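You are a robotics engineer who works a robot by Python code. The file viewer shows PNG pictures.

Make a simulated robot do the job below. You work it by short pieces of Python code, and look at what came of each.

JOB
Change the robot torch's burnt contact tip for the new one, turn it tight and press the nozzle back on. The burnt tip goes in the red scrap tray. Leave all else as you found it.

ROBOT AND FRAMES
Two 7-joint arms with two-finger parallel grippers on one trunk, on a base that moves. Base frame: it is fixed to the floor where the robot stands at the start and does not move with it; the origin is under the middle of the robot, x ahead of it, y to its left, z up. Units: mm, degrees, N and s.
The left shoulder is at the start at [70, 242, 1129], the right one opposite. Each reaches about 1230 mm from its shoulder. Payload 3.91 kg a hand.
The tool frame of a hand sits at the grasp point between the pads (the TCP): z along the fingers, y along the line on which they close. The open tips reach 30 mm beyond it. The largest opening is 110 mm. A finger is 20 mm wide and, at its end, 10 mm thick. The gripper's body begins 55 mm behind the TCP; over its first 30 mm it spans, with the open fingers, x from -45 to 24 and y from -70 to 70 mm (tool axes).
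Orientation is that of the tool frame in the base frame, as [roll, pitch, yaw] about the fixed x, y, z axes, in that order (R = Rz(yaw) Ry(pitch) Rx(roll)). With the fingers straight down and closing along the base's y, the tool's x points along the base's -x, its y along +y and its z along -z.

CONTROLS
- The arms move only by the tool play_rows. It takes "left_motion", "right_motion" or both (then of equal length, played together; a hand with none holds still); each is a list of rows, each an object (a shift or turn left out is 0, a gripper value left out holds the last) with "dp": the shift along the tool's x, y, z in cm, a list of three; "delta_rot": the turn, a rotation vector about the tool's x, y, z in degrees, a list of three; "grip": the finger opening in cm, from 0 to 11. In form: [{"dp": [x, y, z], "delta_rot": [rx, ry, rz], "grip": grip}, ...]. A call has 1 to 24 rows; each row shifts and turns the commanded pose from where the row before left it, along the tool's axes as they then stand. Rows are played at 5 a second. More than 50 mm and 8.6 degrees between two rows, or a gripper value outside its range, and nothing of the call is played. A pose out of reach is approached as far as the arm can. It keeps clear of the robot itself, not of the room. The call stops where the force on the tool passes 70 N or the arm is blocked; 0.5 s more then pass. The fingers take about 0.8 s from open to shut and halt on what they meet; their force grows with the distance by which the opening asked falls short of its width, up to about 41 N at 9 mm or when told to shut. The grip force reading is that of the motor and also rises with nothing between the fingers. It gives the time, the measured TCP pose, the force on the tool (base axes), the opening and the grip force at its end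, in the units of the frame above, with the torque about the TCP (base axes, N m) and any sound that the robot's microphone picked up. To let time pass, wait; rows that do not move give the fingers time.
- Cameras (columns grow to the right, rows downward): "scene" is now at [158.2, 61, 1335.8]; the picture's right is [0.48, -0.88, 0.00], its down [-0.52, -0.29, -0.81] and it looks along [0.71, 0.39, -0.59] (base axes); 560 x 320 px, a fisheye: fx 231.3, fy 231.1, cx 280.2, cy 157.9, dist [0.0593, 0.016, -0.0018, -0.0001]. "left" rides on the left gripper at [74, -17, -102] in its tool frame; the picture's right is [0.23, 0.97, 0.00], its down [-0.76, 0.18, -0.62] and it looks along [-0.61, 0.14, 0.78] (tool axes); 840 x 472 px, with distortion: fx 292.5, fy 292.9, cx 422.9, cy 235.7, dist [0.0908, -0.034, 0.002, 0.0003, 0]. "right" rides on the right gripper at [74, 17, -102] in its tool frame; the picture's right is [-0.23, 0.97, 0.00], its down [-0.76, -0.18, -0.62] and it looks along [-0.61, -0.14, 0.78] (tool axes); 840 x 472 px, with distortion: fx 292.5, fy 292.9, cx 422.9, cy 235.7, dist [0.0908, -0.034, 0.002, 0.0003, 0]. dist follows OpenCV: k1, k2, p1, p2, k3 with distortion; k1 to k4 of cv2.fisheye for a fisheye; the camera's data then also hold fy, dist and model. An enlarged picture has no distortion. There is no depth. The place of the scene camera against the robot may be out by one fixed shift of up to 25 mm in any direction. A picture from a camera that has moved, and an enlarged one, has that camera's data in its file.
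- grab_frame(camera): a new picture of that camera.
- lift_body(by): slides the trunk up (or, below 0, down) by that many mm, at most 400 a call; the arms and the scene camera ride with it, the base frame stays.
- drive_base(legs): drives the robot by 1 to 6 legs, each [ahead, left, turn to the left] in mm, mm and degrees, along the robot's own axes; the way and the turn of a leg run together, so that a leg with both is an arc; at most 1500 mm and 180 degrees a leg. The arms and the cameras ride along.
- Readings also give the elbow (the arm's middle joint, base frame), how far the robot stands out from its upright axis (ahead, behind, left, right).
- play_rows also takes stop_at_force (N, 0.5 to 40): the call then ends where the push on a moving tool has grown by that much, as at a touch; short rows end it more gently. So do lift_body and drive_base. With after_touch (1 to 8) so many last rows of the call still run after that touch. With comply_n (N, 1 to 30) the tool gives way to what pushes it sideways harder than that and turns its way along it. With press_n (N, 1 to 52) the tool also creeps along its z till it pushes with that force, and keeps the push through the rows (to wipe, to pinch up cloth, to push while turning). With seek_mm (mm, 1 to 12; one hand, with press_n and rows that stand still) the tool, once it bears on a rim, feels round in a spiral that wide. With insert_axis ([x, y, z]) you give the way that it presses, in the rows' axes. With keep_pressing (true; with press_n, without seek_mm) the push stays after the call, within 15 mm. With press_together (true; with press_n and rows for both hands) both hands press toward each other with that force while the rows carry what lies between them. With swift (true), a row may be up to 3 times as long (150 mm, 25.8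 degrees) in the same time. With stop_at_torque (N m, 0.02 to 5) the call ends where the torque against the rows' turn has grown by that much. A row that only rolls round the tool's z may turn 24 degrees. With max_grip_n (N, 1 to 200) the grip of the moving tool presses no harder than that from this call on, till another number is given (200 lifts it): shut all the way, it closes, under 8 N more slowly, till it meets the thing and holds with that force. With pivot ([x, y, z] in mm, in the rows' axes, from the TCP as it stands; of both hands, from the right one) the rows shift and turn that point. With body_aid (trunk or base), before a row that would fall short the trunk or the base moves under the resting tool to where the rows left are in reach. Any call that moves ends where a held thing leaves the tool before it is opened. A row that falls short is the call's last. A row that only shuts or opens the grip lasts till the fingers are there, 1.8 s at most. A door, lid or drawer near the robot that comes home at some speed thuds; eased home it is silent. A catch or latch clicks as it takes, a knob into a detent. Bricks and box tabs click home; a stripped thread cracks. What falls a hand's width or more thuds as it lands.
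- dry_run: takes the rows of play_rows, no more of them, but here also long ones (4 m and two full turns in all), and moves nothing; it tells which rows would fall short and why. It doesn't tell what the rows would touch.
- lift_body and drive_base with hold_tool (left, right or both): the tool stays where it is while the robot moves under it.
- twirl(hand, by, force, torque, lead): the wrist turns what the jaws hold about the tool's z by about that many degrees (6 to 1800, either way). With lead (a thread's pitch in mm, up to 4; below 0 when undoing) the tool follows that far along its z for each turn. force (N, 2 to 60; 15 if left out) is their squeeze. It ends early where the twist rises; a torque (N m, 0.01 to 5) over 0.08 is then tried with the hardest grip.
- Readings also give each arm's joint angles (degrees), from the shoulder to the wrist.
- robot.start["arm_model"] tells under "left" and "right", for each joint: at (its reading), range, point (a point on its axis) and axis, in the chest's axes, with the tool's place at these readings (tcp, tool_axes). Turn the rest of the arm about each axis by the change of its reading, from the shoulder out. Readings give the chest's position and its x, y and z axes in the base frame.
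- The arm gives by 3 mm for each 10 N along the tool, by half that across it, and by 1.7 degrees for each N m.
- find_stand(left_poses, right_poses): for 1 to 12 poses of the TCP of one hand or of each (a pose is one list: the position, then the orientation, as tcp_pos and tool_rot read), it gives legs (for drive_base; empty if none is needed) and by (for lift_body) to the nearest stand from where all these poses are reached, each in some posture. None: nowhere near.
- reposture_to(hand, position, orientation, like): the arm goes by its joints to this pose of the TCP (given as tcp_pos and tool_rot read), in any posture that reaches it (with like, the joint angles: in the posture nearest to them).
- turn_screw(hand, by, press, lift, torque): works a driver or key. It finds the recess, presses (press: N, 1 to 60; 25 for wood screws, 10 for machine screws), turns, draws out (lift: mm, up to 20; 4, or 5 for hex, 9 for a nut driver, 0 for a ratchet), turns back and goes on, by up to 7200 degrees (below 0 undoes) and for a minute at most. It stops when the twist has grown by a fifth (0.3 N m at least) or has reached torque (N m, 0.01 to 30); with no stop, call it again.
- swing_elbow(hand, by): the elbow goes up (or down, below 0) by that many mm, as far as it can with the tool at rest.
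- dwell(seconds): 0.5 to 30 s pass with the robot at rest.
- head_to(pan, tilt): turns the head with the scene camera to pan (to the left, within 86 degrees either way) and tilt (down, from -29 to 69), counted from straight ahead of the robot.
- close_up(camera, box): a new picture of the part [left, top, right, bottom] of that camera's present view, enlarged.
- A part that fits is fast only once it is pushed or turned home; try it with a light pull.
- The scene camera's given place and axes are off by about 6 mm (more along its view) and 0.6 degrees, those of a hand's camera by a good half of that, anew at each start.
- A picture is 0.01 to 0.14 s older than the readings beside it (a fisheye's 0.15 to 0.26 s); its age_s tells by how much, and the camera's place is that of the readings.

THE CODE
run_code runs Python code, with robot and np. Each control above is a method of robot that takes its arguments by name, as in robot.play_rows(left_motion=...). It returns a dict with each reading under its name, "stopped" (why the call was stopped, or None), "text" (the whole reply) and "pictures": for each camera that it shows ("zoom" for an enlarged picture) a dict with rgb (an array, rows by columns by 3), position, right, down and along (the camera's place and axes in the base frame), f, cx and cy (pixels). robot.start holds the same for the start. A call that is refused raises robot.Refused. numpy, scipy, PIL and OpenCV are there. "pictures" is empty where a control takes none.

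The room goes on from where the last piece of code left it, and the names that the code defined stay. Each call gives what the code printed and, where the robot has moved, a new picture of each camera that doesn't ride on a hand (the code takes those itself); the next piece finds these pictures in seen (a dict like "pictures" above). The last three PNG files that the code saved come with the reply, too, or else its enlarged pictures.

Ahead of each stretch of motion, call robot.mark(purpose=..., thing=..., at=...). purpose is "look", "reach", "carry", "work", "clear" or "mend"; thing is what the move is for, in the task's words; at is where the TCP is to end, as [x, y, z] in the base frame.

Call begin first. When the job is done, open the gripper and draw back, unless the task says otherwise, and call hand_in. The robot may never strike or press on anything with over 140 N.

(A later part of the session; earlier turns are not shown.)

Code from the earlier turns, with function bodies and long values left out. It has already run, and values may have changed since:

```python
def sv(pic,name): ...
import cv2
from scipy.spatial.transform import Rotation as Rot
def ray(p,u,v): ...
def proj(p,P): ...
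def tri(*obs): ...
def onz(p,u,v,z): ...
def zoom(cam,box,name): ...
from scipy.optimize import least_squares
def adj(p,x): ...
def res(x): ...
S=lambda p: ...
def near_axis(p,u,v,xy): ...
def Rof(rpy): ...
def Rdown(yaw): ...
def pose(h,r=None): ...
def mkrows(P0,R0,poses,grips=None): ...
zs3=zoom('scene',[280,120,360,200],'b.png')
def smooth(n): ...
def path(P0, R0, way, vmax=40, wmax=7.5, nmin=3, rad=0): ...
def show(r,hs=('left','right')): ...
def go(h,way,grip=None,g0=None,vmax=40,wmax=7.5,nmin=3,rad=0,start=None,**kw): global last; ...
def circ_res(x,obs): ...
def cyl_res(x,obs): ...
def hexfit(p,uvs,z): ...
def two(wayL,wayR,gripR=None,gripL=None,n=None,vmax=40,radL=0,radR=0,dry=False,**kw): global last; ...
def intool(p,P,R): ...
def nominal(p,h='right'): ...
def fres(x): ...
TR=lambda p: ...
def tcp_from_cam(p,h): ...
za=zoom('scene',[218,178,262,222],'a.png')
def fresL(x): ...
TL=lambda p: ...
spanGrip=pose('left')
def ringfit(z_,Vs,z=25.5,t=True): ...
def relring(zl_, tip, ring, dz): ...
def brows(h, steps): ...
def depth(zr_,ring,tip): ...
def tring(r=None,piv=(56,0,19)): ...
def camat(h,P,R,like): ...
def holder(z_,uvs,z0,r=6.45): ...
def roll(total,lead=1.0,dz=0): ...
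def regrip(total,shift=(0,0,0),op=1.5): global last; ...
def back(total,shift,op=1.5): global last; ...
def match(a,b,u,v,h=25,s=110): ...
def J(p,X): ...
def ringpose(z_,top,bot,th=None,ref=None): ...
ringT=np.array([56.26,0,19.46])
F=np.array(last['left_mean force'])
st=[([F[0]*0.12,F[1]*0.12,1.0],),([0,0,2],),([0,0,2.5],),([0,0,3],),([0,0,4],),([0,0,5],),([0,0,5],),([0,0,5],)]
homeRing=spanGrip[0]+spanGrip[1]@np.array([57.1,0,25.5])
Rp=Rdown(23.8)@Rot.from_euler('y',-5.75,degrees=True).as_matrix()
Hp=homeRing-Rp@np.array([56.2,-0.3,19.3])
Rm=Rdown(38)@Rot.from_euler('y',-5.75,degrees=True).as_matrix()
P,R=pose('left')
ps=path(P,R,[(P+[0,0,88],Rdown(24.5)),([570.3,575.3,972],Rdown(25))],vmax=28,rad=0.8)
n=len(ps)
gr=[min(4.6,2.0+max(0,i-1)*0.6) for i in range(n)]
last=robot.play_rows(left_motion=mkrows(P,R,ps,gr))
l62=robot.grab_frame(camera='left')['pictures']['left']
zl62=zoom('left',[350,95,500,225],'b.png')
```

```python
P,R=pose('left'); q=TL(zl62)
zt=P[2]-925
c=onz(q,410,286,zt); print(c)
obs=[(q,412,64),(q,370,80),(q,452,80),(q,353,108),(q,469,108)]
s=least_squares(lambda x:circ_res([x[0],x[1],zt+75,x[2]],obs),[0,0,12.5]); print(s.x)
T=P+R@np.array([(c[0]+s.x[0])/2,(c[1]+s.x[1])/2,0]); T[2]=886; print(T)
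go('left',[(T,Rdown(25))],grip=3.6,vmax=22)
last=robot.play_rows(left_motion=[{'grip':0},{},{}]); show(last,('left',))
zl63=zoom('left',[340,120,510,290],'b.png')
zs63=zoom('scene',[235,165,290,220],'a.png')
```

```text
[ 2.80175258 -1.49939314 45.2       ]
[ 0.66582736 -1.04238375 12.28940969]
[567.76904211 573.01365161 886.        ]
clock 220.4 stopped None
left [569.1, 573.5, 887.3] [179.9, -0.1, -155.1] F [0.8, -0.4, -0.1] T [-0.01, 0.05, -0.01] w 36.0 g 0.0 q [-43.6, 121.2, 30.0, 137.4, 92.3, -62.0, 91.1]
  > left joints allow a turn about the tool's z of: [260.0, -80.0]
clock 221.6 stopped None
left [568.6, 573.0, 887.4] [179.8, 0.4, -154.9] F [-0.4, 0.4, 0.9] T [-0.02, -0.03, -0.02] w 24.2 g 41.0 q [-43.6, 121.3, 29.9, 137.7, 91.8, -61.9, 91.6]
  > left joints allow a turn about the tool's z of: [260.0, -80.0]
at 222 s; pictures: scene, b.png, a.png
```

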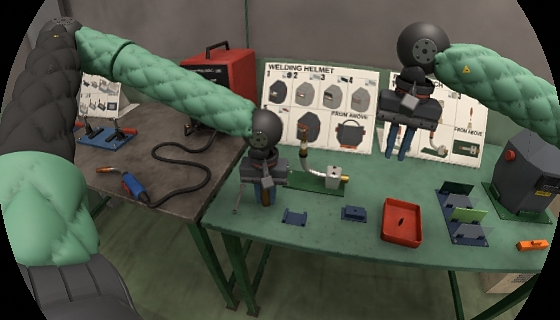

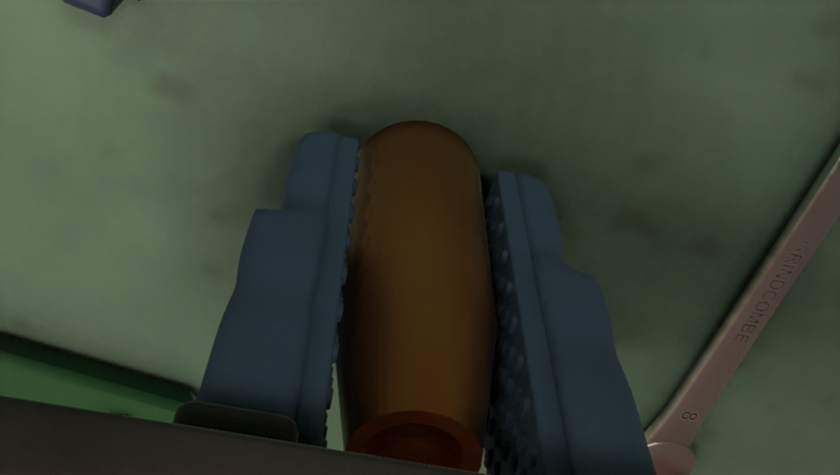

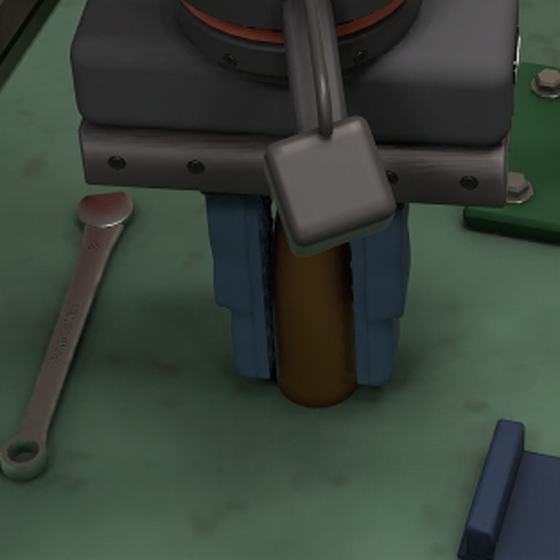

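```python
P,R=pose('left'); Rn=Rdown(25)
robot.mark(purpose='carry',thing='nozzle',at=[698.3,530.3,1072])
go('left',[(P+[5,0,70],Rn),([660,543,1088],Rn),([698.3,530.3,1088],Rn),([698.3,530.3,1073],Rn)],vmax=32,rad=0.6)
zl64=zoom('left',[370,105,480,215],'a.png')
zr64=zoom('right',[700,140,840,270],'c.png')
zs64=zoom('scene',[285,112,335,172],'b.png')
```

```text
clock 224.6 stopped None
left [699.0, 532.6, 1074.4] [-179.6, -0.4, -155.1] F [-0.3, -0.3, -0.8] T [-0.01, 0.01, 0.0] w 24.2 g 40.9 q [-37.7, 131.3, 42.5, 119.8, 116.6, -71.8, 77.9]
  > left joints allow a turn about the tool's z of: [250.0, -100.0]
at 225 s; pictures: scene, a.png, c.png, b.png
```

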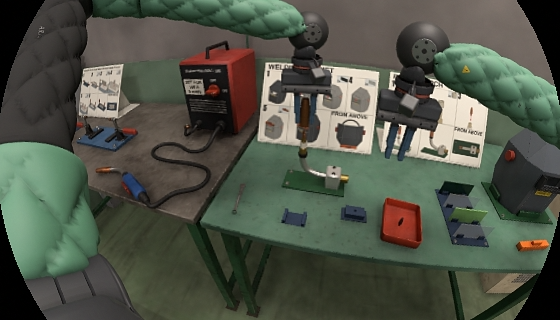

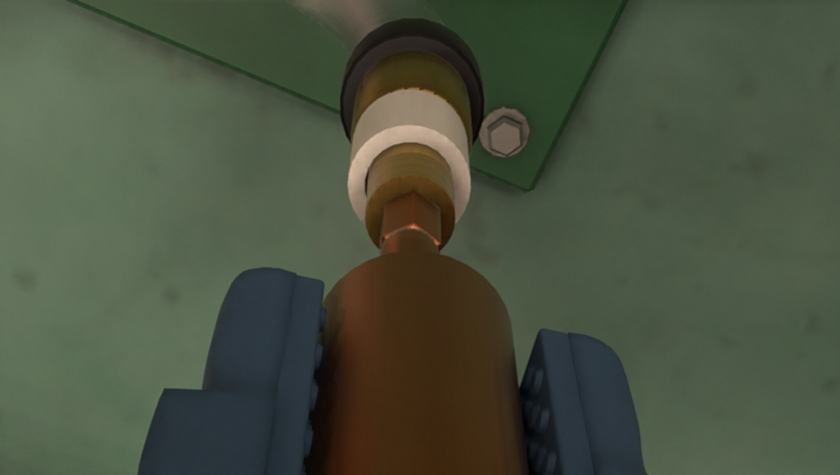

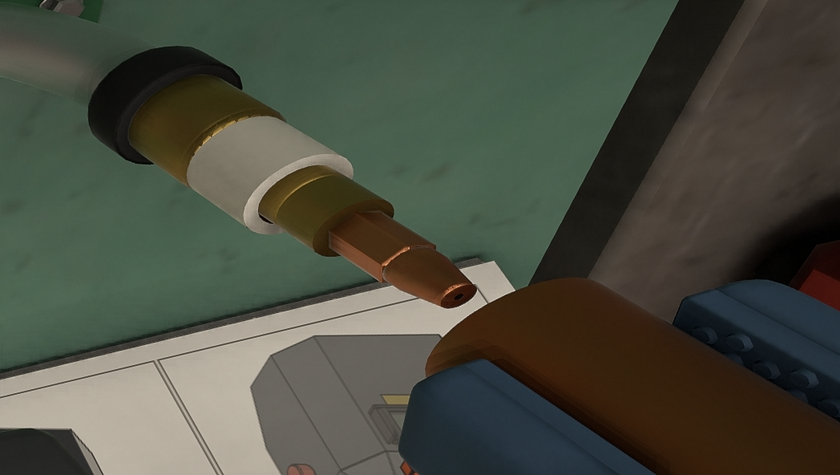

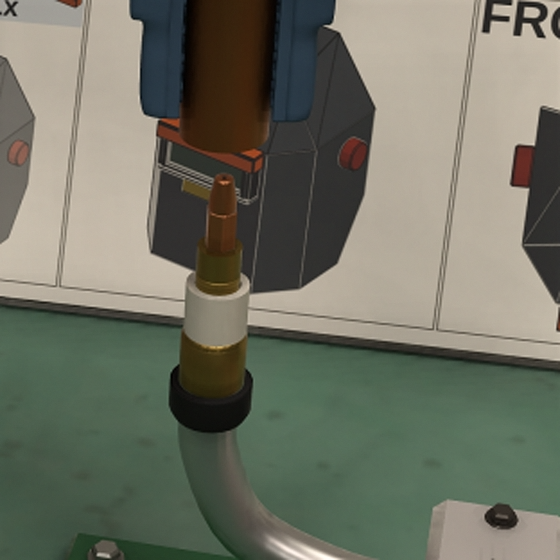

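```python
P,R=pose('left'); q=TL(zl64)
oh=[(q,365,217),(q,456,217),(q,410,176),(q,378,188),(q,443,188)]
on=[(q,418,252),(q,360,265),(q,480,270),(q,330,293),(q,508,305)]
for z in (70,71.3,72.5): print('holder',z,least_squares(lambda x:circ_res([x[0],x[1],z,x[2]],oh),[0,0,6.5]).x.round(2))
for z in (36.5,37.3): s=least_squares(lambda x:circ_res([x[0],x[1],z,x[2]],on),[0,0,12.5]); print('nozzle',z,s.x.round(2),s.fun.round(2))
# joint fit in base frame, left + right cameras
def joint(obs,r,x0):
    s=least_squares(lambda x:circ_res([x[0],x[1],x[2],r],obs),x0); return s.x.round(2),np.abs(s.fun).max().round(2)
hb=joint([(zl64,u,v) for _,u,v in oh]+[(zr64,313,246),(zr64,394,208),(zr64,325,256),(zr64,380,198),(zr64,340,212)],6.45,[698,531,1003]); print(hb)
nb=joint([(zl64,u,v) for _,u,v in on]+[(zr64,426,366),(zr64,450,329),(zr64,500,296),(zr64,570,277)],12.4,[698,531,1037]); print(nb)
print(tri((zr64,458,296),(S(zs64),224,178)))
```

```text
holder 70 [ 2.15 -1.08  6.46]
holder 71.3 [ 1.6  -0.95  6.51]
holder 72.5 [ 1.09 -0.83  6.55]
nozzle 36.5 [ 0.83 -0.07 12.34] [-0.14  0.07  0.13 -0.01 -0.06]
nozzle 37.3 [ 0.4   0.03 12.41] [-0.14  0.07  0.13 -0.01 -0.06]
(array([ 697.71,  529.92, 1004.62]), np.float64(0.33))
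(array([ 699.63,  532.22, 1035.89]), np.float64(0.27))
(array([ 700.4,  534.7, 1020.8]), [1.9, 1.9])
at 225 s; pictures: none, as the robot has not moved
```

```python
P,R=pose('left')
w=Rot.from_matrix(Rof([179.9,0.1,-155.1])@R.T).as_rotvec(degrees=True); print(w)
robot.mark(purpose='work',thing='nozzle',at=[698,530.6,991])
st=[([-0.7,-1.0,-3],w/2),([-0.4,-0.6,-5],w/2)]+[([0,0,-5],)]*7+[([0,0,-3],)]*4+[([0,0,-4],)]*4
last=robot.play_rows(left_motion=brows('left',st),pivot=[0,0,37],stop_at_force=5); show(last,('left',))
zl65=zoom('left',[370,105,480,215],'a.png')
zr65=zoom('right',[660,120,820,260],'c.png')
zs65=zoom('scene',[285,112,335,172],'b.png')
```

```text
[ 0.66403846 -0.24300128 -0.001309  ]
clock 227.4 stopped stopped in row 12 (left hand): the force on the tool changed by as much as was asked; the commanded pose now lies on the row's line, as far along as the tool got
left [698.0, 530.2, 1029.8] [180.0, -0.1, -155.0] F [0.7, 0.2, 0.2] T [-0.02, 0.01, 0.03] w 24.2 g 40.9 q [-40.2, 132.2, 40.3, 121.2, 113.2, -68.0, 79.7]
  > left joints allow a turn about the tool's z of: [250.0, -100.0]
  > stopped in row 12 (left hand): the force on the tool changed by as much as was asked; the commanded pose now lies on the row's line, as far along as the tool got
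at 227 s; pictures: scene, a.png, c.png, b.png
```

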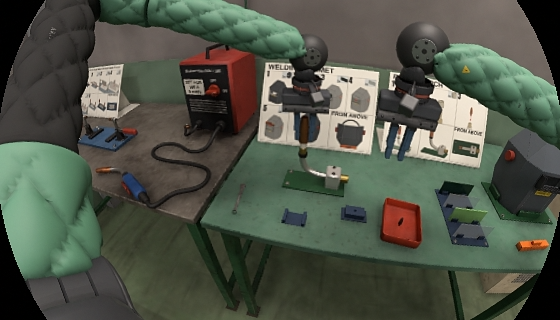

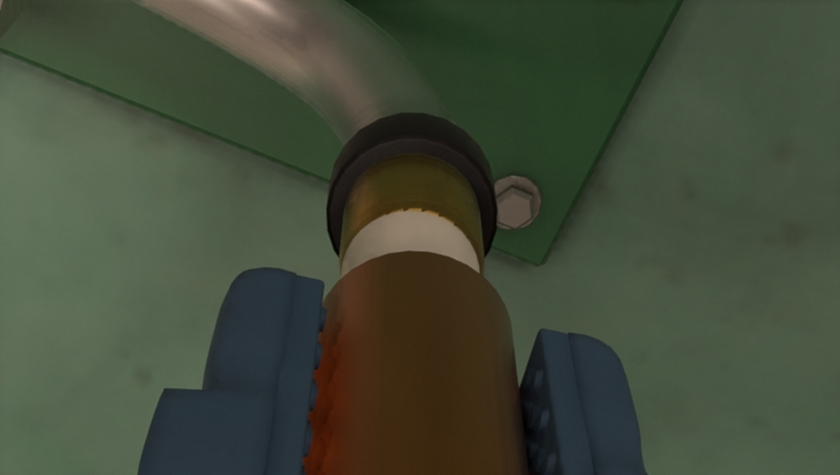

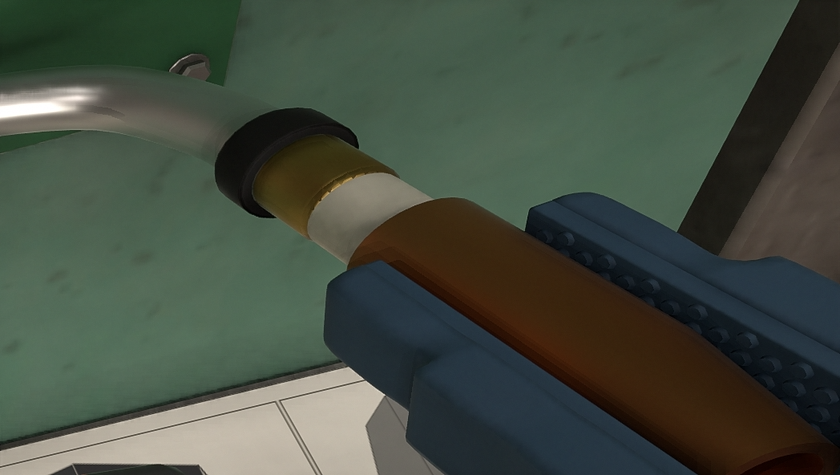

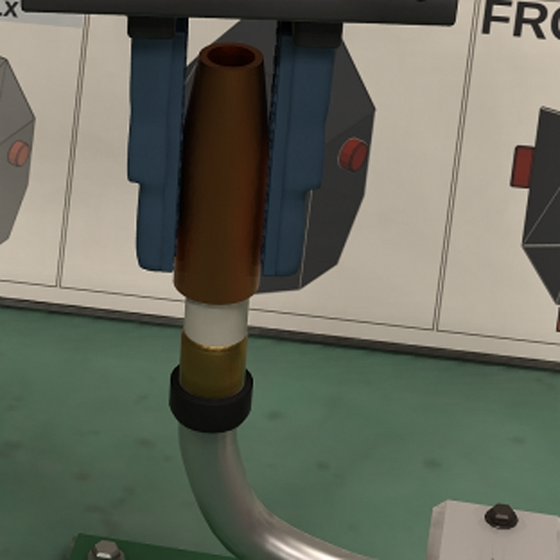

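```python
def edge_pts(z_,p0,p1,n=7,hw=9):
    g=cv2.GaussianBlur(z_['rgb'].astype(np.float32),(0,0),0.8)
    from scipy.ndimage import map_coordinates
    p0=np.array(p0,float);p1=np.array(p1,float);d=(p1-p0)/np.linalg.norm(p1-p0);nn=np.array([-d[1],d[0]]);out=[]
    t=np.arange(-hw,hw+.01,0.25)
    for s in np.linspace(0,1,n):
        c=p0+s*(p1-p0); xy=c[None]+t[:,None]*nn
        pr=np.array([map_coordinates(g[...,k],[xy[:,1],xy[:,0]],order=1) for k in range(3)])
        gr=np.linalg.norm(np.gradient(pr,axis=1),axis=0); out.append(c+t[gr.argmax()]*nn)
    return np.array(out)
def lat(z_,pts,X=np.array([698,530.5,0])):
    v=[]
    for u,w in pts:
        o,d=ray(z_,u,w); n=np.cross([0,0,1.],d); n/=np.linalg.norm(n); v.append((o-X)@n)
    return np.median(v).round(2),np.std(v).round(2),n.round(2)
print('R brass up',lat(zr65,edge_pts(zr65,(362,150),(392,168),hw=6)),'low',lat(zr65,edge_pts(zr65,(278,217),(303,234),hw=6)))
print('R sleeve up',lat(zr65,edge_pts(zr65,(405,180),(426,193),hw=6)),'low',lat(zr65,edge_pts(zr65,(315,243),(340,260),hw=6)))
print('R nozzle up',lat(zr65,edge_pts(zr65,(480,205),(520,228),hw=6)))
Z=S(zs65)
print('S brass',lat(Z,edge_pts(Z,(181,350),(180,364),hw=4)),lat(Z,edge_pts(Z,(247,352),(246,364),hw=4)))
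print('S sleeve',lat(Z,edge_pts(Z,(185,305),(183,335),hw=4)),lat(Z,edge_pts(Z,(249,305),(248,335),hw=4)))
print('S nozzle',lat(Z,edge_pts(Z,(175,276),(174,286),hw=4)),lat(Z,edge_pts(Z,(261,280),(260,290),hw=4)))
P,R=pose('left'); q=TL(zl65)
s=least_squares(lambda x:circ_res([x[0],x[1],P[2]-954,x[2]],[(q,328,205),(q,496,205),(q,410,138),(q,350,160),(q,474,160)]),[0,0,13]); print(s.x.round(2),s.fun.round(2))
```

```text
R brass up (np.float64(9.78), np.float64(0.34), array([-0.89,  0.46,  0.  ])) low (np.float64(-9.81), np.float64(0.11), array([-0.85,  0.53,  0.  ]))
R sleeve up (np.float64(8.87), np.float64(0.03), array([-0.89,  0.46,  0.  ])) low (np.float64(-9.77), np.float64(0.02), array([-0.85,  0.53,  0.  ]))
R nozzle up (np.float64(11.7), np.float64(0.04), array([-0.89,  0.45,  0.  ]))
S brass (np.float64(12.09), np.float64(0.2), array([-0.42,  0.91,  0.  ])) (np.float64(-7.1), np.float64(0.08), array([-0.39,  0.92,  0.  ]))
S sleeve (np.float64(11.23), np.float64(0.28), array([-0.42,  0.91,  0.  ])) (np.float64(-6.87), np.float64(0.12), array([-0.39,  0.92,  0.  ]))
S nozzle (np.float64(14.82), np.float64(0.12), array([-0.43,  0.9 ,  0.  ])) (np.float64(-9.47), np.float64(0.15), array([-0.39,  0.92,  0.  ]))
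[-0.42 -0.26 12.49] [-0.06 -0.06 -0.22  0.17  0.17]
at 227 s; pictures: none, as the robot has not moved
```

```python
st=[([-0.8,-0.6,0],),([0,0,-1.5],)]+[([0,0,-2],)]*3+[([0,0,-3],)]*6
last=robot.play_rows(left_motion=brows('left',st),stop_at_force=7); show(last,('left',))
zl66=zoom('left',[370,105,480,215],'a.png')
zr66=zoom('right',[660,120,820,260],'c.png')
zs66=zoom('scene',[285,112,335,172],'b.png')
```

```text
clock 228.8 stopped stopped in row 4 (left hand): the force on the tool changed by as much as was asked; the commanded pose now lies on the row's line, as far along as the tool got
left [697.3, 528.7, 1028.8] [180.0, -0.1, -155.0] F [-0.1, -0.1, -1.3] T [-0.01, 0.01, 0.0] w 24.2 g 41.5 q [-40.2, 132.4, 40.3, 121.3, 113.2, -67.8, 79.8]
  > left joints allow a turn about the tool's z of: [250.0, -100.0]
  > stopped in row 4 (left hand): the force on the tool changed by as much as was asked; the commanded pose now lies on the row's line, as far along as the tool got
at 229 s; pictures: scene, a.png, c.png, b.png
```

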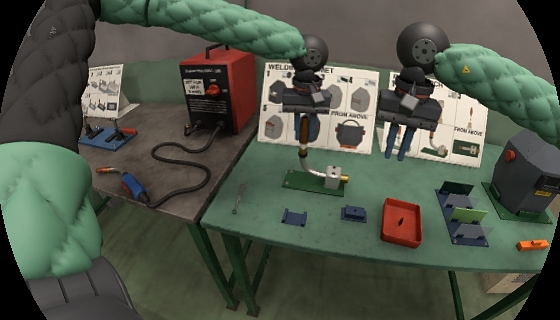

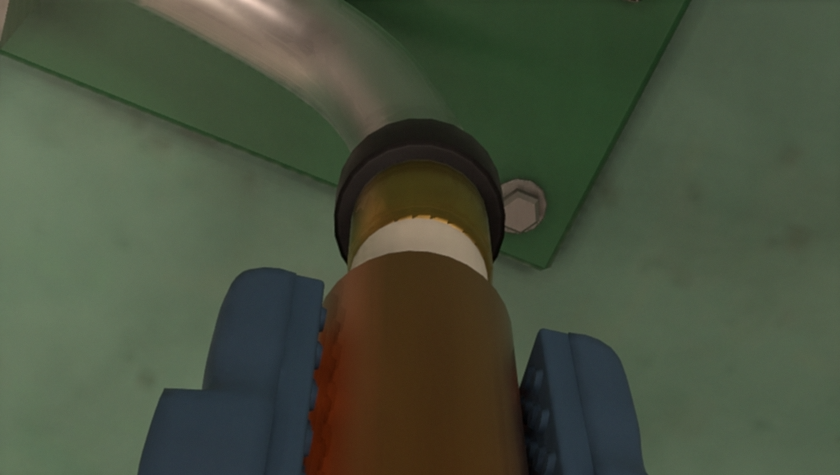

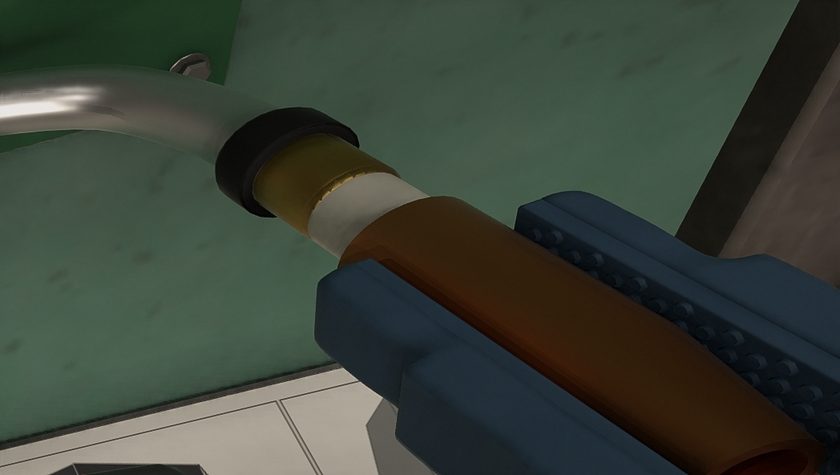

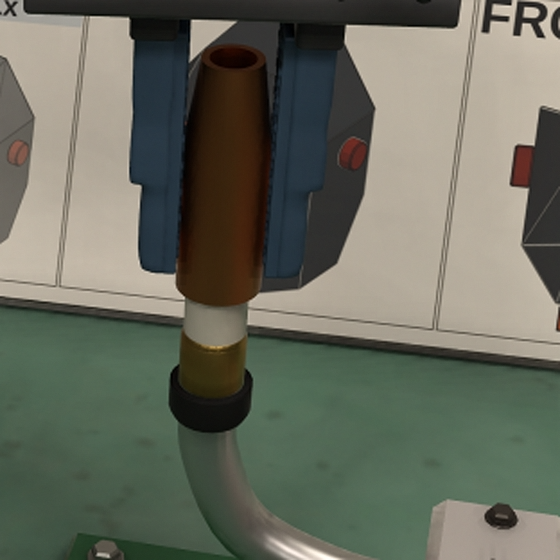

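```python
print('R brass up',lat(zr66,edge_pts(zr66,(366,151),(390,166),hw=4)),'low',lat(zr66,edge_pts(zr66,(278,217),(303,234),hw=6)))
print('R sleeve up',lat(zr66,edge_pts(zr66,(405,180),(424,192),hw=6)),'low',lat(zr66,edge_pts(zr66,(315,243),(335,257),hw=6)))
print('R nozzle up',lat(zr66,edge_pts(zr66,(470,203),(508,226),hw=6)),'higher',lat(zr66,edge_pts(zr66,(600,280),(660,316),hw=6)))
Z=S(zs66)
print('S brass',lat(Z,edge_pts(Z,(181,350),(180,364),hw=4)),lat(Z,edge_pts(Z,(247,352),(246,364),hw=4)))
print('S sleeve',lat(Z,edge_pts(Z,(185,308),(183,335),hw=4)),lat(Z,edge_pts(Z,(249,308),(248,335),hw=4)))
print('S nozzle',lat(Z,edge_pts(Z,(177,276),(176,286),hw=4)),lat(Z,edge_pts(Z,(263,280),(262,290),hw=4)))
zr67=zoom('right',[700,155,770,215],'c.png')
zl67=zoom('left',[392,130,462,190],'a.png')
```

```text
R brass up (np.float64(10.0), np.float64(0.03), array([-0.89,  0.46,  0.  ])) low (np.float64(-9.63), np.float64(0.05), array([-0.85,  0.53,  0.  ]))
R sleeve up (np.float64(8.98), np.float64(0.02), array([-0.89,  0.46,  0.  ])) low (np.float64(-9.64), np.float64(0.05), array([-0.85,  0.53,  0.  ]))
R nozzle up (np.float64(11.12), np.float64(0.04), array([-0.89,  0.46,  0.  ])) higher (np.float64(10.66), np.float64(0.08), array([-0.89,  0.46,  0.  ]))
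S brass (np.float64(12.19), np.float64(0.15), array([-0.42,  0.91,  0.  ])) (np.float64(-7.0), np.float64(0.08), array([-0.39,  0.92,  0.  ]))
S sleeve (np.float64(11.37), np.float64(0.38), array([-0.42,  0.91,  0.  ])) (np.float64(-6.83), np.float64(0.18), array([-0.39,  0.92,  0.  ]))
S nozzle (np.float64(14.25), np.float64(0.06), array([-0.43,  0.9 ,  0.  ])) (np.float64(-10.17), np.float64(0.14), array([-0.38,  0.92,  0.  ]))
at 229 s; pictures: c.png, a.png
```

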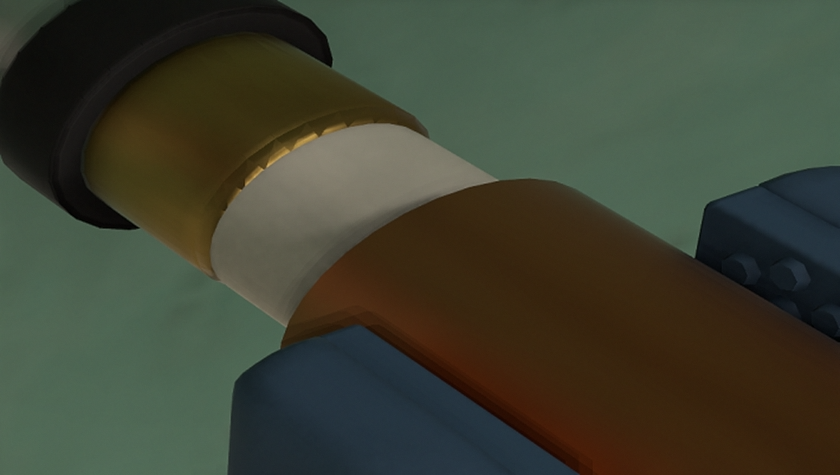

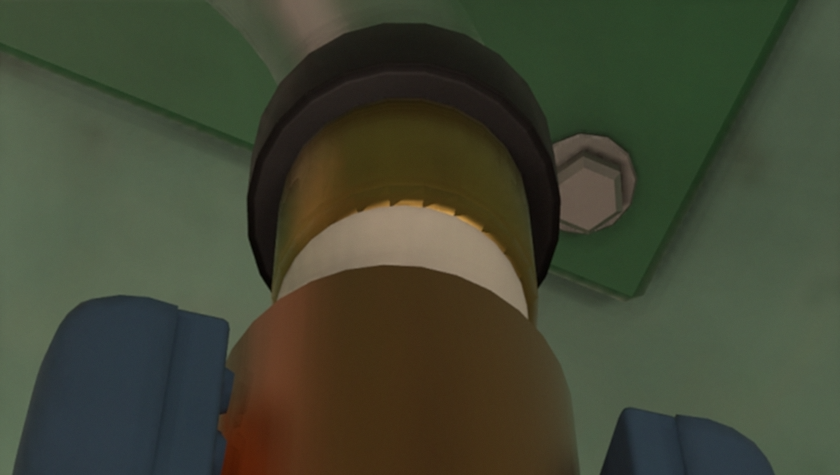

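```python
last=robot.play_rows(left_motion=brows('left',[([-1.7,-0.15,1.0],)])+[{},{}]); show(last,('left',))
def nozoff():
    global zr68,zs68
    zr68=zoom('right',[660,120,820,260],'c.png'); zs68=zoom('scene',[285,112,335,172],'b.png'); Z=S(zs68)
    b=(lat(zr68,edge_pts(zr68,(366,151),(390,166),hw=4))[0]+lat(zr68,edge_pts(zr68,(278,217),(303,234),hw=6))[0])/2
    n_=lat(zr68,edge_pts(zr68,(485,207),(505,219),hw=10)); 
    sb=(lat(Z,edge_pts(Z,(181,350),(180,364),hw=4))[0]+lat(Z,edge_pts(Z,(247,352),(246,364),hw=4))[0])/2
    sn=(lat(Z,edge_pts(Z,(175,278),(174,286),hw=5))[0]+lat(Z,edge_pts(Z,(261,280),(260,288),hw=5))[0])/2
    oR=n_[0]-12.45+0.13-b; oS=sn-sb; print(n_,'nR',oR,'y_tool',oS,'x_tool',(oR-0.81*oS)/0.58)
nozoff(); zl68=zoom('left',[392,130,462,190],'a.png')
```

```text
clock 229.5 stopped None
left [695.6, 528.8, 1030.6] [180.0, -0.1, -155.0] F [0.0, 0.4, -1.5] T [-0.01, 0.01, 0.0] w 24.2 g 41.2 q [-40.0, 132.2, 40.2, 121.5, 113.2, -67.9, 79.9]
  > left joints allow a turn about the tool's z of: [250.0, -100.0]
(np.float64(13.44), np.float64(0.03), array([-0.89,  0.45,  0.  ])) nR 1.1550000000000002 y_tool 0.46500000000000075 x_tool 1.3419827586206892
at 230 s; pictures: scene, c.png, b.png, a.png
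```

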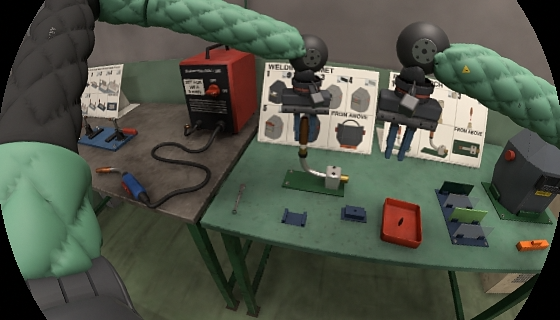

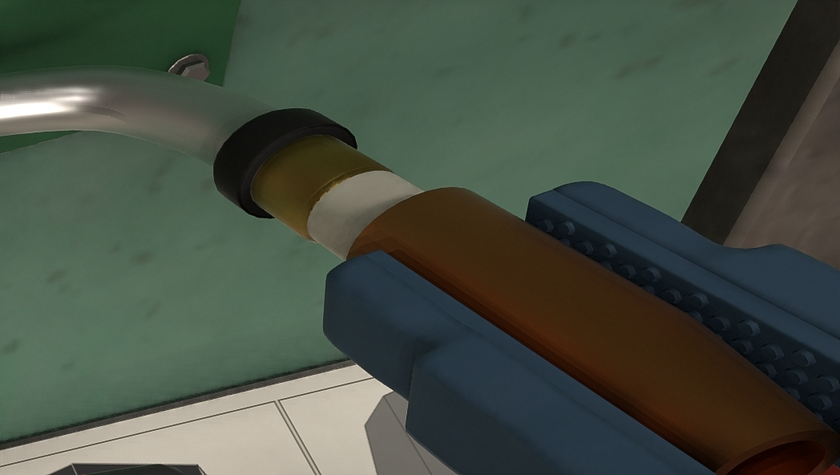

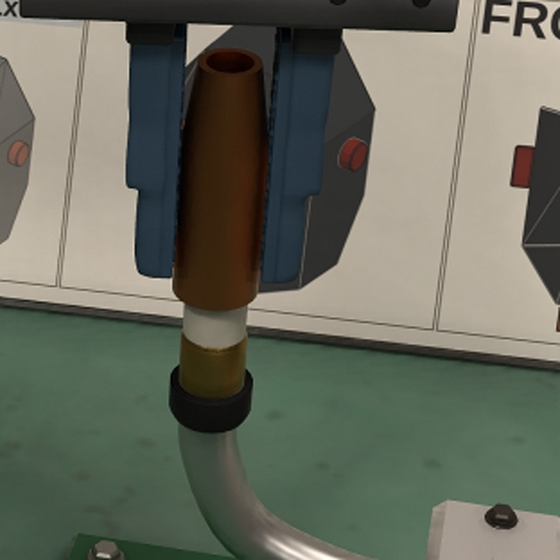

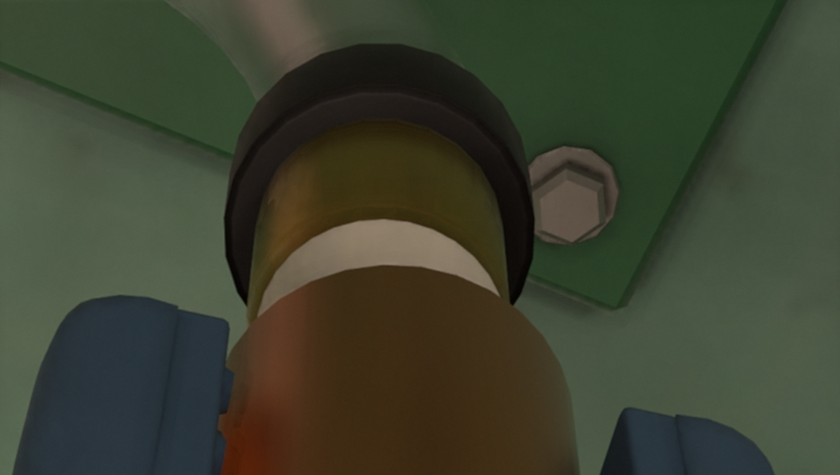

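```python
st=[([0.2,0,-1.5],)]+[([0,0,-1.5],)]*3+[([0,0,-3],)]*8
last=robot.play_rows(left_motion=brows('left',st),stop_at_force=7); show(last,('left',))
zl69=zoom('left',[370,105,480,215],'a.png')
zr69=zoom('right',[660,120,820,260],'c.png')
zs69=zoom('scene',[285,112,335,172],'b.png')
```

```text
clock 232.0 stopped stopped in row 10 (left hand): the force on the tool changed by as much as was asked; the commanded pose now lies on the row's line, as far along as the tool got
left [695.6, 529.4, 1013.2] [-180.0, 0.4, -155.0] F [1.8, -0.3, -1.1] T [0.04, -0.05, 0.02] w 24.2 g 41.4 q [-40.9, 132.5, 39.3, 122.0, 111.6, -66.1, 80.8]
  > left joints allow a turn about the tool's z of: [250.0, -100.0]
  > stopped in row 10 (left hand): the force on the tool changed by as much as was asked; the commanded pose now lies on the row's line, as far along as the tool got
at 232 s; pictures: scene, a.png, c.png, b.png
```

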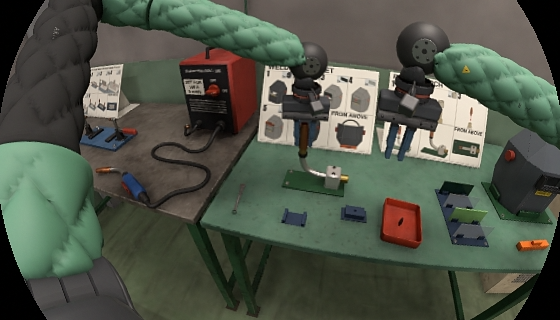

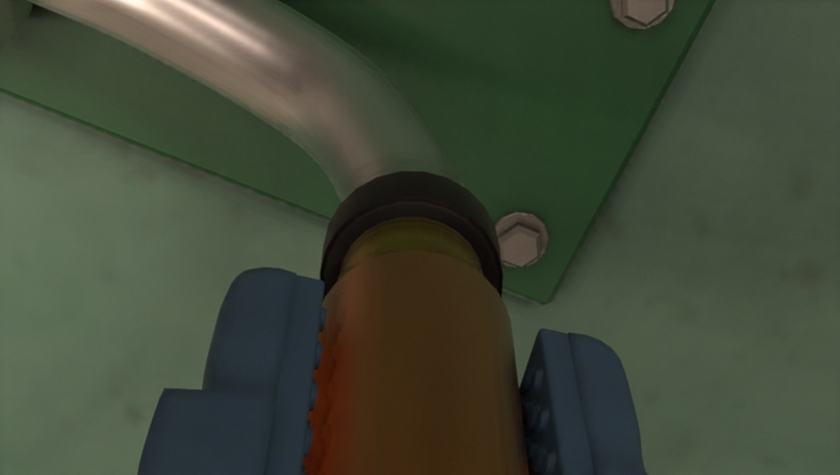

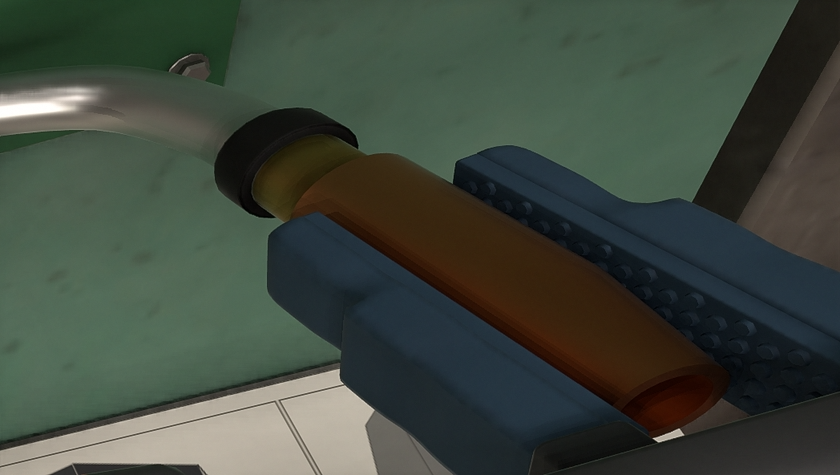

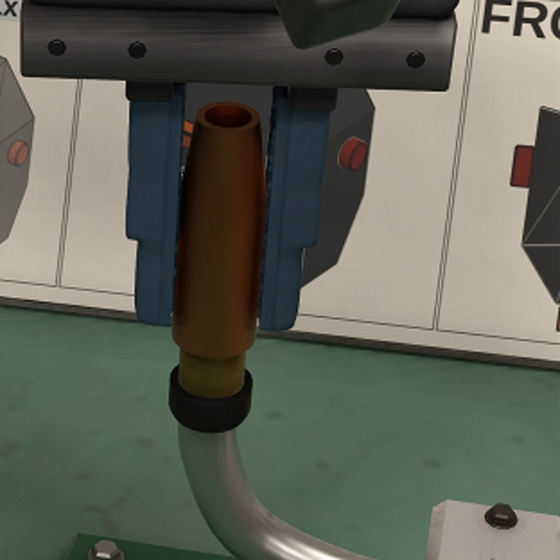

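```python
st=[([0.8,0.1,0],),([0,0,-1.0],[0,0,-1])]+[([0,0,-1.5],[0,0,-1])]*2+[([0,0,-2.5],[0,0,-1.5])]*9
last=robot.play_rows(left_motion=brows('left',st),stop_at_force=14); show(last,('left',))
zl70=zoom('left',[370,105,480,215],'a.png')
zr70=zoom('right',[660,120,820,260],'c.png')
zs70=zoom('scene',[285,112,335,172],'b.png')
```

```text
clock 234.9 stopped stopped in row 12 (left hand): the force on the tool changed by as much as was asked; the commanded pose now lies on the row's line, as far along as the tool got
left [696.8, 529.8, 1000.6] [-179.8, -0.1, -167.8] F [-0.8, -1.5, -0.6] T [-0.06, 0.05, 0.09] w 24.2 g 41.0 q [-42.7, 131.9, 40.1, 121.9, 110.5, -66.0, 68.2]
  > left joints allow a turn about the tool's z of: [240.0, -110.0]
  > stopped in row 12 (left hand): the force on the tool changed by as much as was asked; the commanded pose now lies on the row's line, as far along as the tool got
at 235 s; pictures: scene, a.png, c.png, b.png
```

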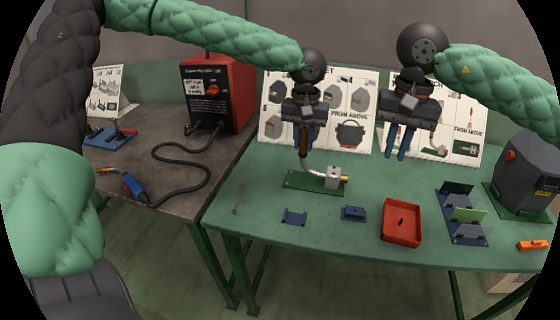

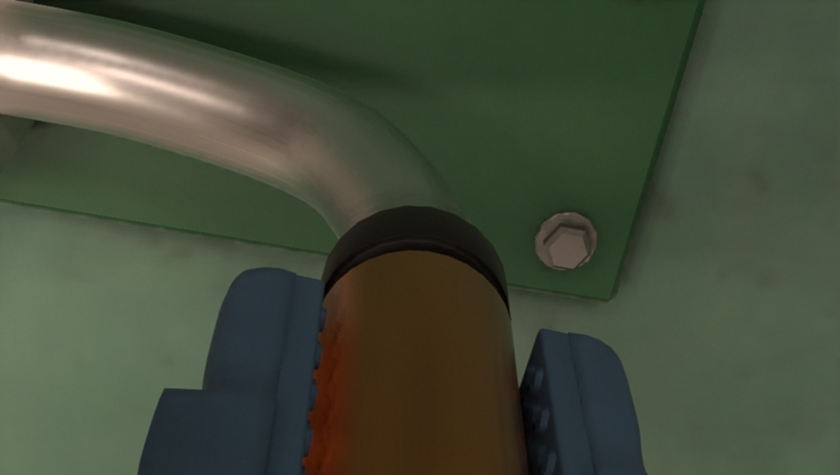

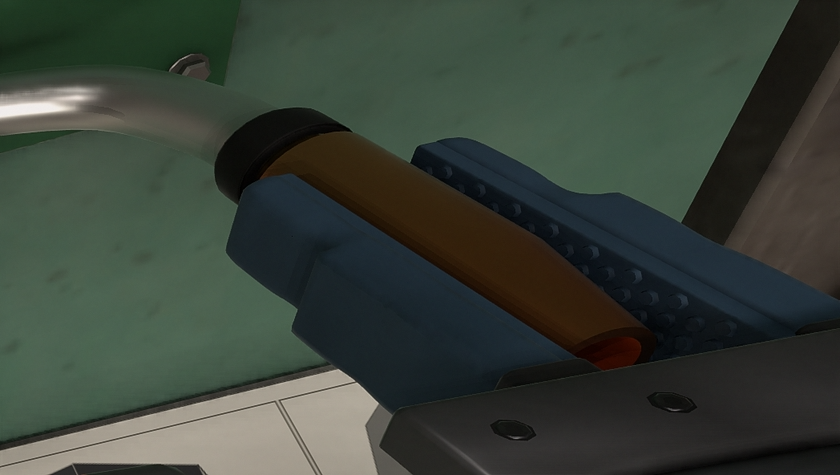

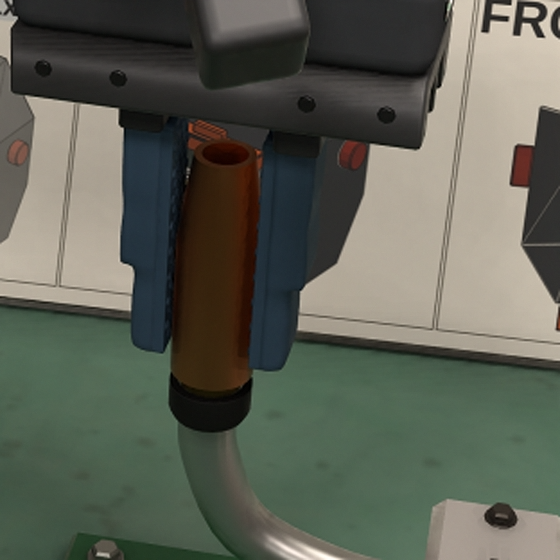

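```python
robot.mark(purpose='work',thing='nozzle',at=[697,529.8,994])
last=robot.play_rows(left_motion=[{'delta_rot':[0,0,1.5]}]*8+[{},{},{}],press_n=45); show(last,('left',)); print(last.get('left_mean force'))
zl71=zoom('left',[370,105,480,215],'a.png')
zr71=zoom('right',[660,120,820,260],'c.png')
zs71=zoom('scene',[285,112,335,172],'b.png')
```

```text
clock 237.2 stopped None
left [698.1, 529.3, 988.0] [179.8, 0.3, 179.6] F [-3.6, 6.6, 41.9] T [-0.04, -0.01, 0.19] w 24.2 g 40.9 q [-44.7, 131.8, 40.6, 121.7, 108.8, -65.7, 56.4]
  > left joints allow a turn about the tool's z of: [230.0, -120.0]
  > heard: snap
[-3.55, 5.14, 38.83]
at 237 s; pictures: scene, a.png, c.png, b.png
```

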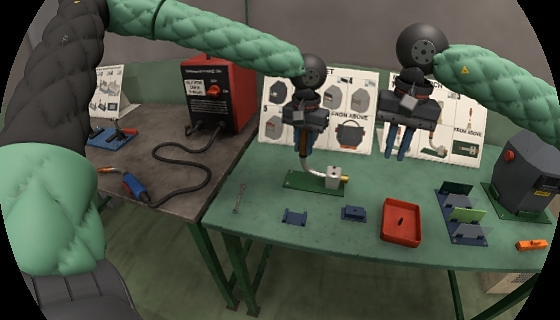

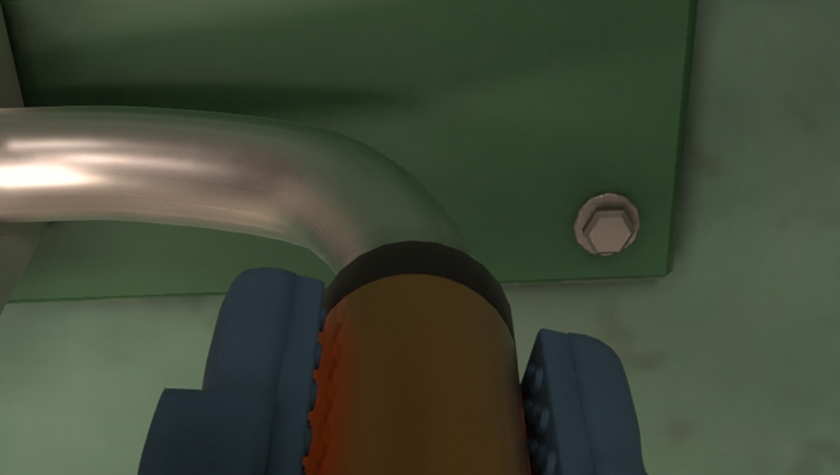

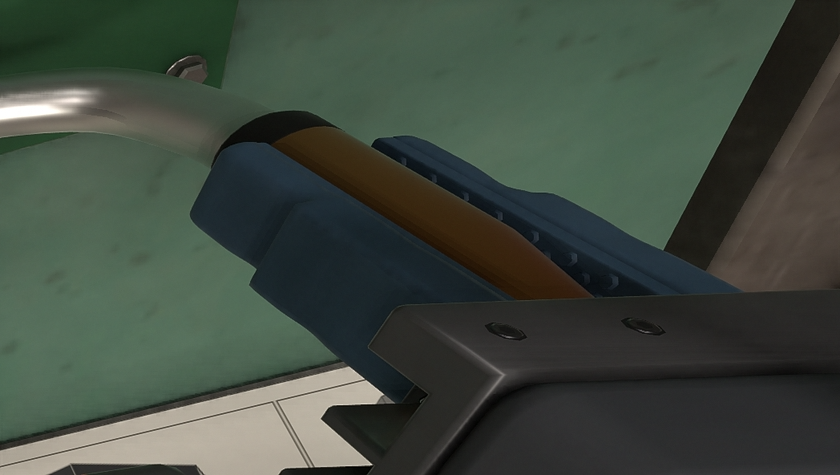

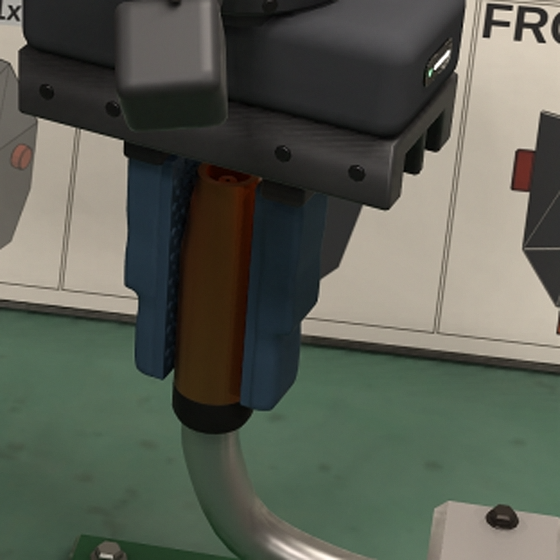

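```python
last=robot.play_rows(left_motion=[{'dp':[0,0,-0.2]},{},{}]); show(last,('left',)); print(last.get('left_mean force'))
```

```text
clock 237.9 stopped None
left [698.0, 529.3, 987.9] [180.0, 0.4, 179.7] F [-1.6, 3.0, 36.4] T [0.02, 0.16, 0.09] w 24.2 g 41.2 q [-44.5, 131.7, 40.5, 121.8, 108.8, -65.5, 56.4]
  > left joints allow a turn about the tool's z of: [230.0, -120.0]
[-0.65, 2.95, 36.06]
at 238 s; pictures: scene
```

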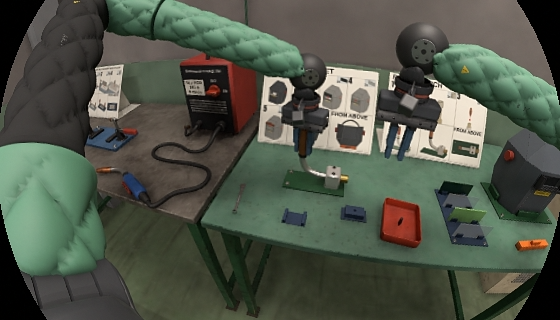

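```python
last=robot.play_rows(left_motion=[{'dp':[0,0,-0.45]}]*4+[{},{},{}]); show(last,('left',)); print(last.get('left_mean force'))
zl72=zoom('left',[370,105,480,215],'a.png')
zs72=zoom('scene',[285,112,335,172],'b.png')
```

```text
clock 239.4 stopped None
left [698.0, 529.4, 987.9] [179.9, 0.3, 179.6] F [6.4, -0.2, -8.3] T [0.03, -0.18, 0.01] w 24.2 g 41.5 q [-43.8, 131.7, 40.3, 122.4, 108.8, -65.5, 56.8]
  > left joints allow a turn about the tool's z of: [230.0, -120.0]
[4.94, 0.1, -8.74]
at 239 s; pictures: scene, a.png, b.png
```

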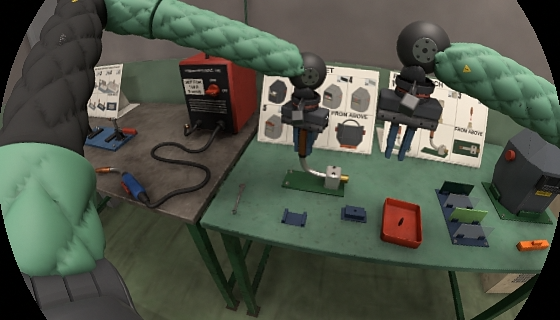

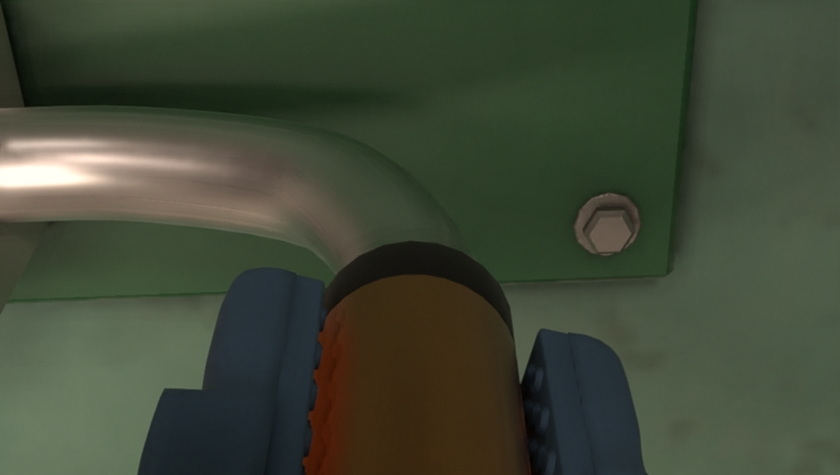

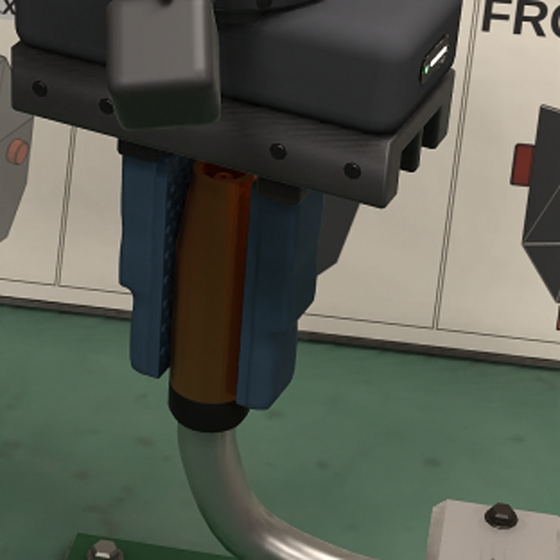

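```python
robot.mark(purpose='clear',thing='nozzle',at=[610,640,1140])
last=robot.play_rows(left_motion=[{'grip':5.5}],right_motion=[{'grip':5.5}])
P,R=pose('left')
go('left',[(P+[0,0,115],R),([610,640,1140],Rdown(0))],vmax=32,rad=0.7,grip=8)
l73=robot.grab_frame(camera='left')['pictures']['left']
zr73=zoom('right',[660,120,830,260],'c.png')
zs73=zoom('scene',[215,110,435,260],'b.png')
zs74=zoom('scene',[280,120,340,180],'a.png')
```

```text
clock 244.2 stopped None
left [610.9, 638.3, 1141.3] [179.5, -0.1, 179.7] F [0.4, 0.2, -0.1] T [0.02, -0.02, 0.02] w 80.2 g 0.1 q [-23.1, 114.9, 39.2, 126.0, 115.8, -87.4, 48.2]
  > left joints allow a turn about the tool's z of: [220.0, -140.0]
at 244 s; pictures: scene, c.png, b.png, a.png
```

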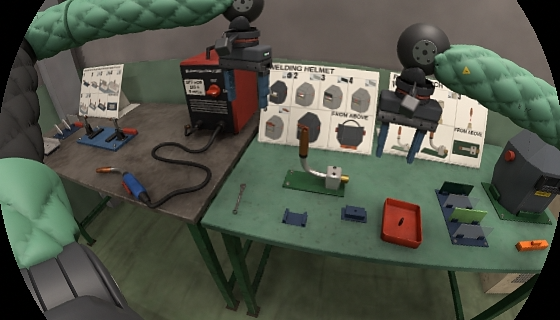

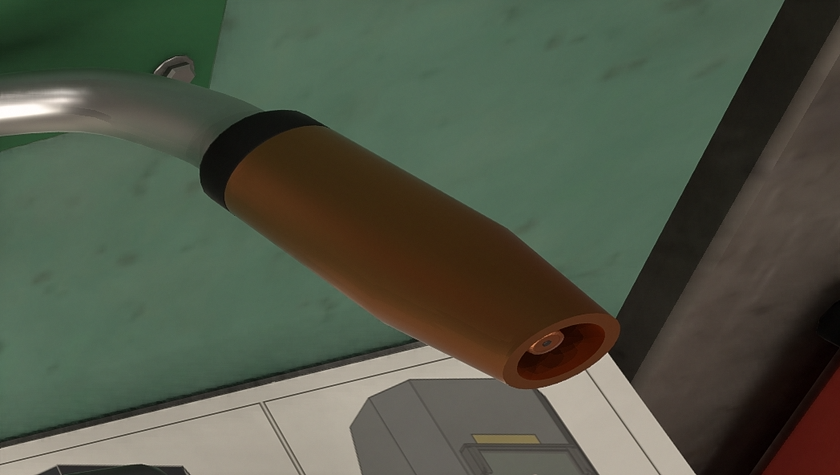

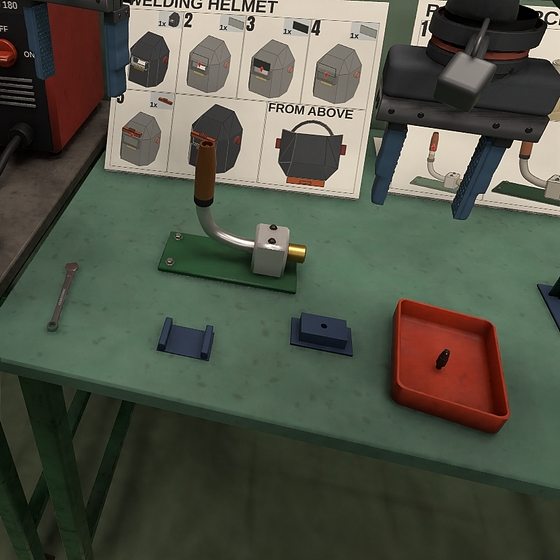

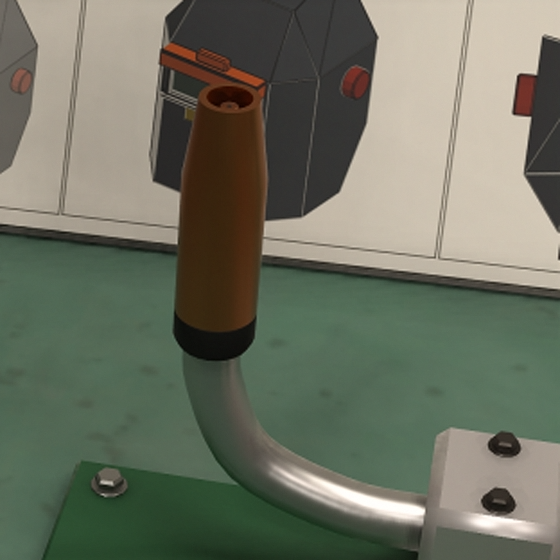

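```python
ax=np.array([698.5,531.5])
print('nozzle top before/after',near_axis(S(zs3),174,79,ax)[0],near_axis(S(zs74),228,98,ax)[0])
print('collar before/after',near_axis(S(zs3),162,273,ax)[0],near_axis(S(zs74),214,359,ax)[0])
print('spanner ring before/after',onz(S(za),232,385,851).round(),onz(S(zs73),53,326,851).round(),'far end',onz(S(za),315,143,851).round(),onz(S(zs73),72,267,851).round())
```

```text
nozzle top before/after [ 697.5  533.8 1023.4] [ 698.   532.7 1022.9]
collar before/after [697.6 533.7 933.4] [698.1 532.4 933.3]
spanner ring before/after [504. 633. 851.] [504. 628. 851.] far end [594. 674. 851.] [594. 670. 851.]
at 244 s; pictures: none, as the robot has not moved
```

Request:
hand_in()

```text
Handed in.
```

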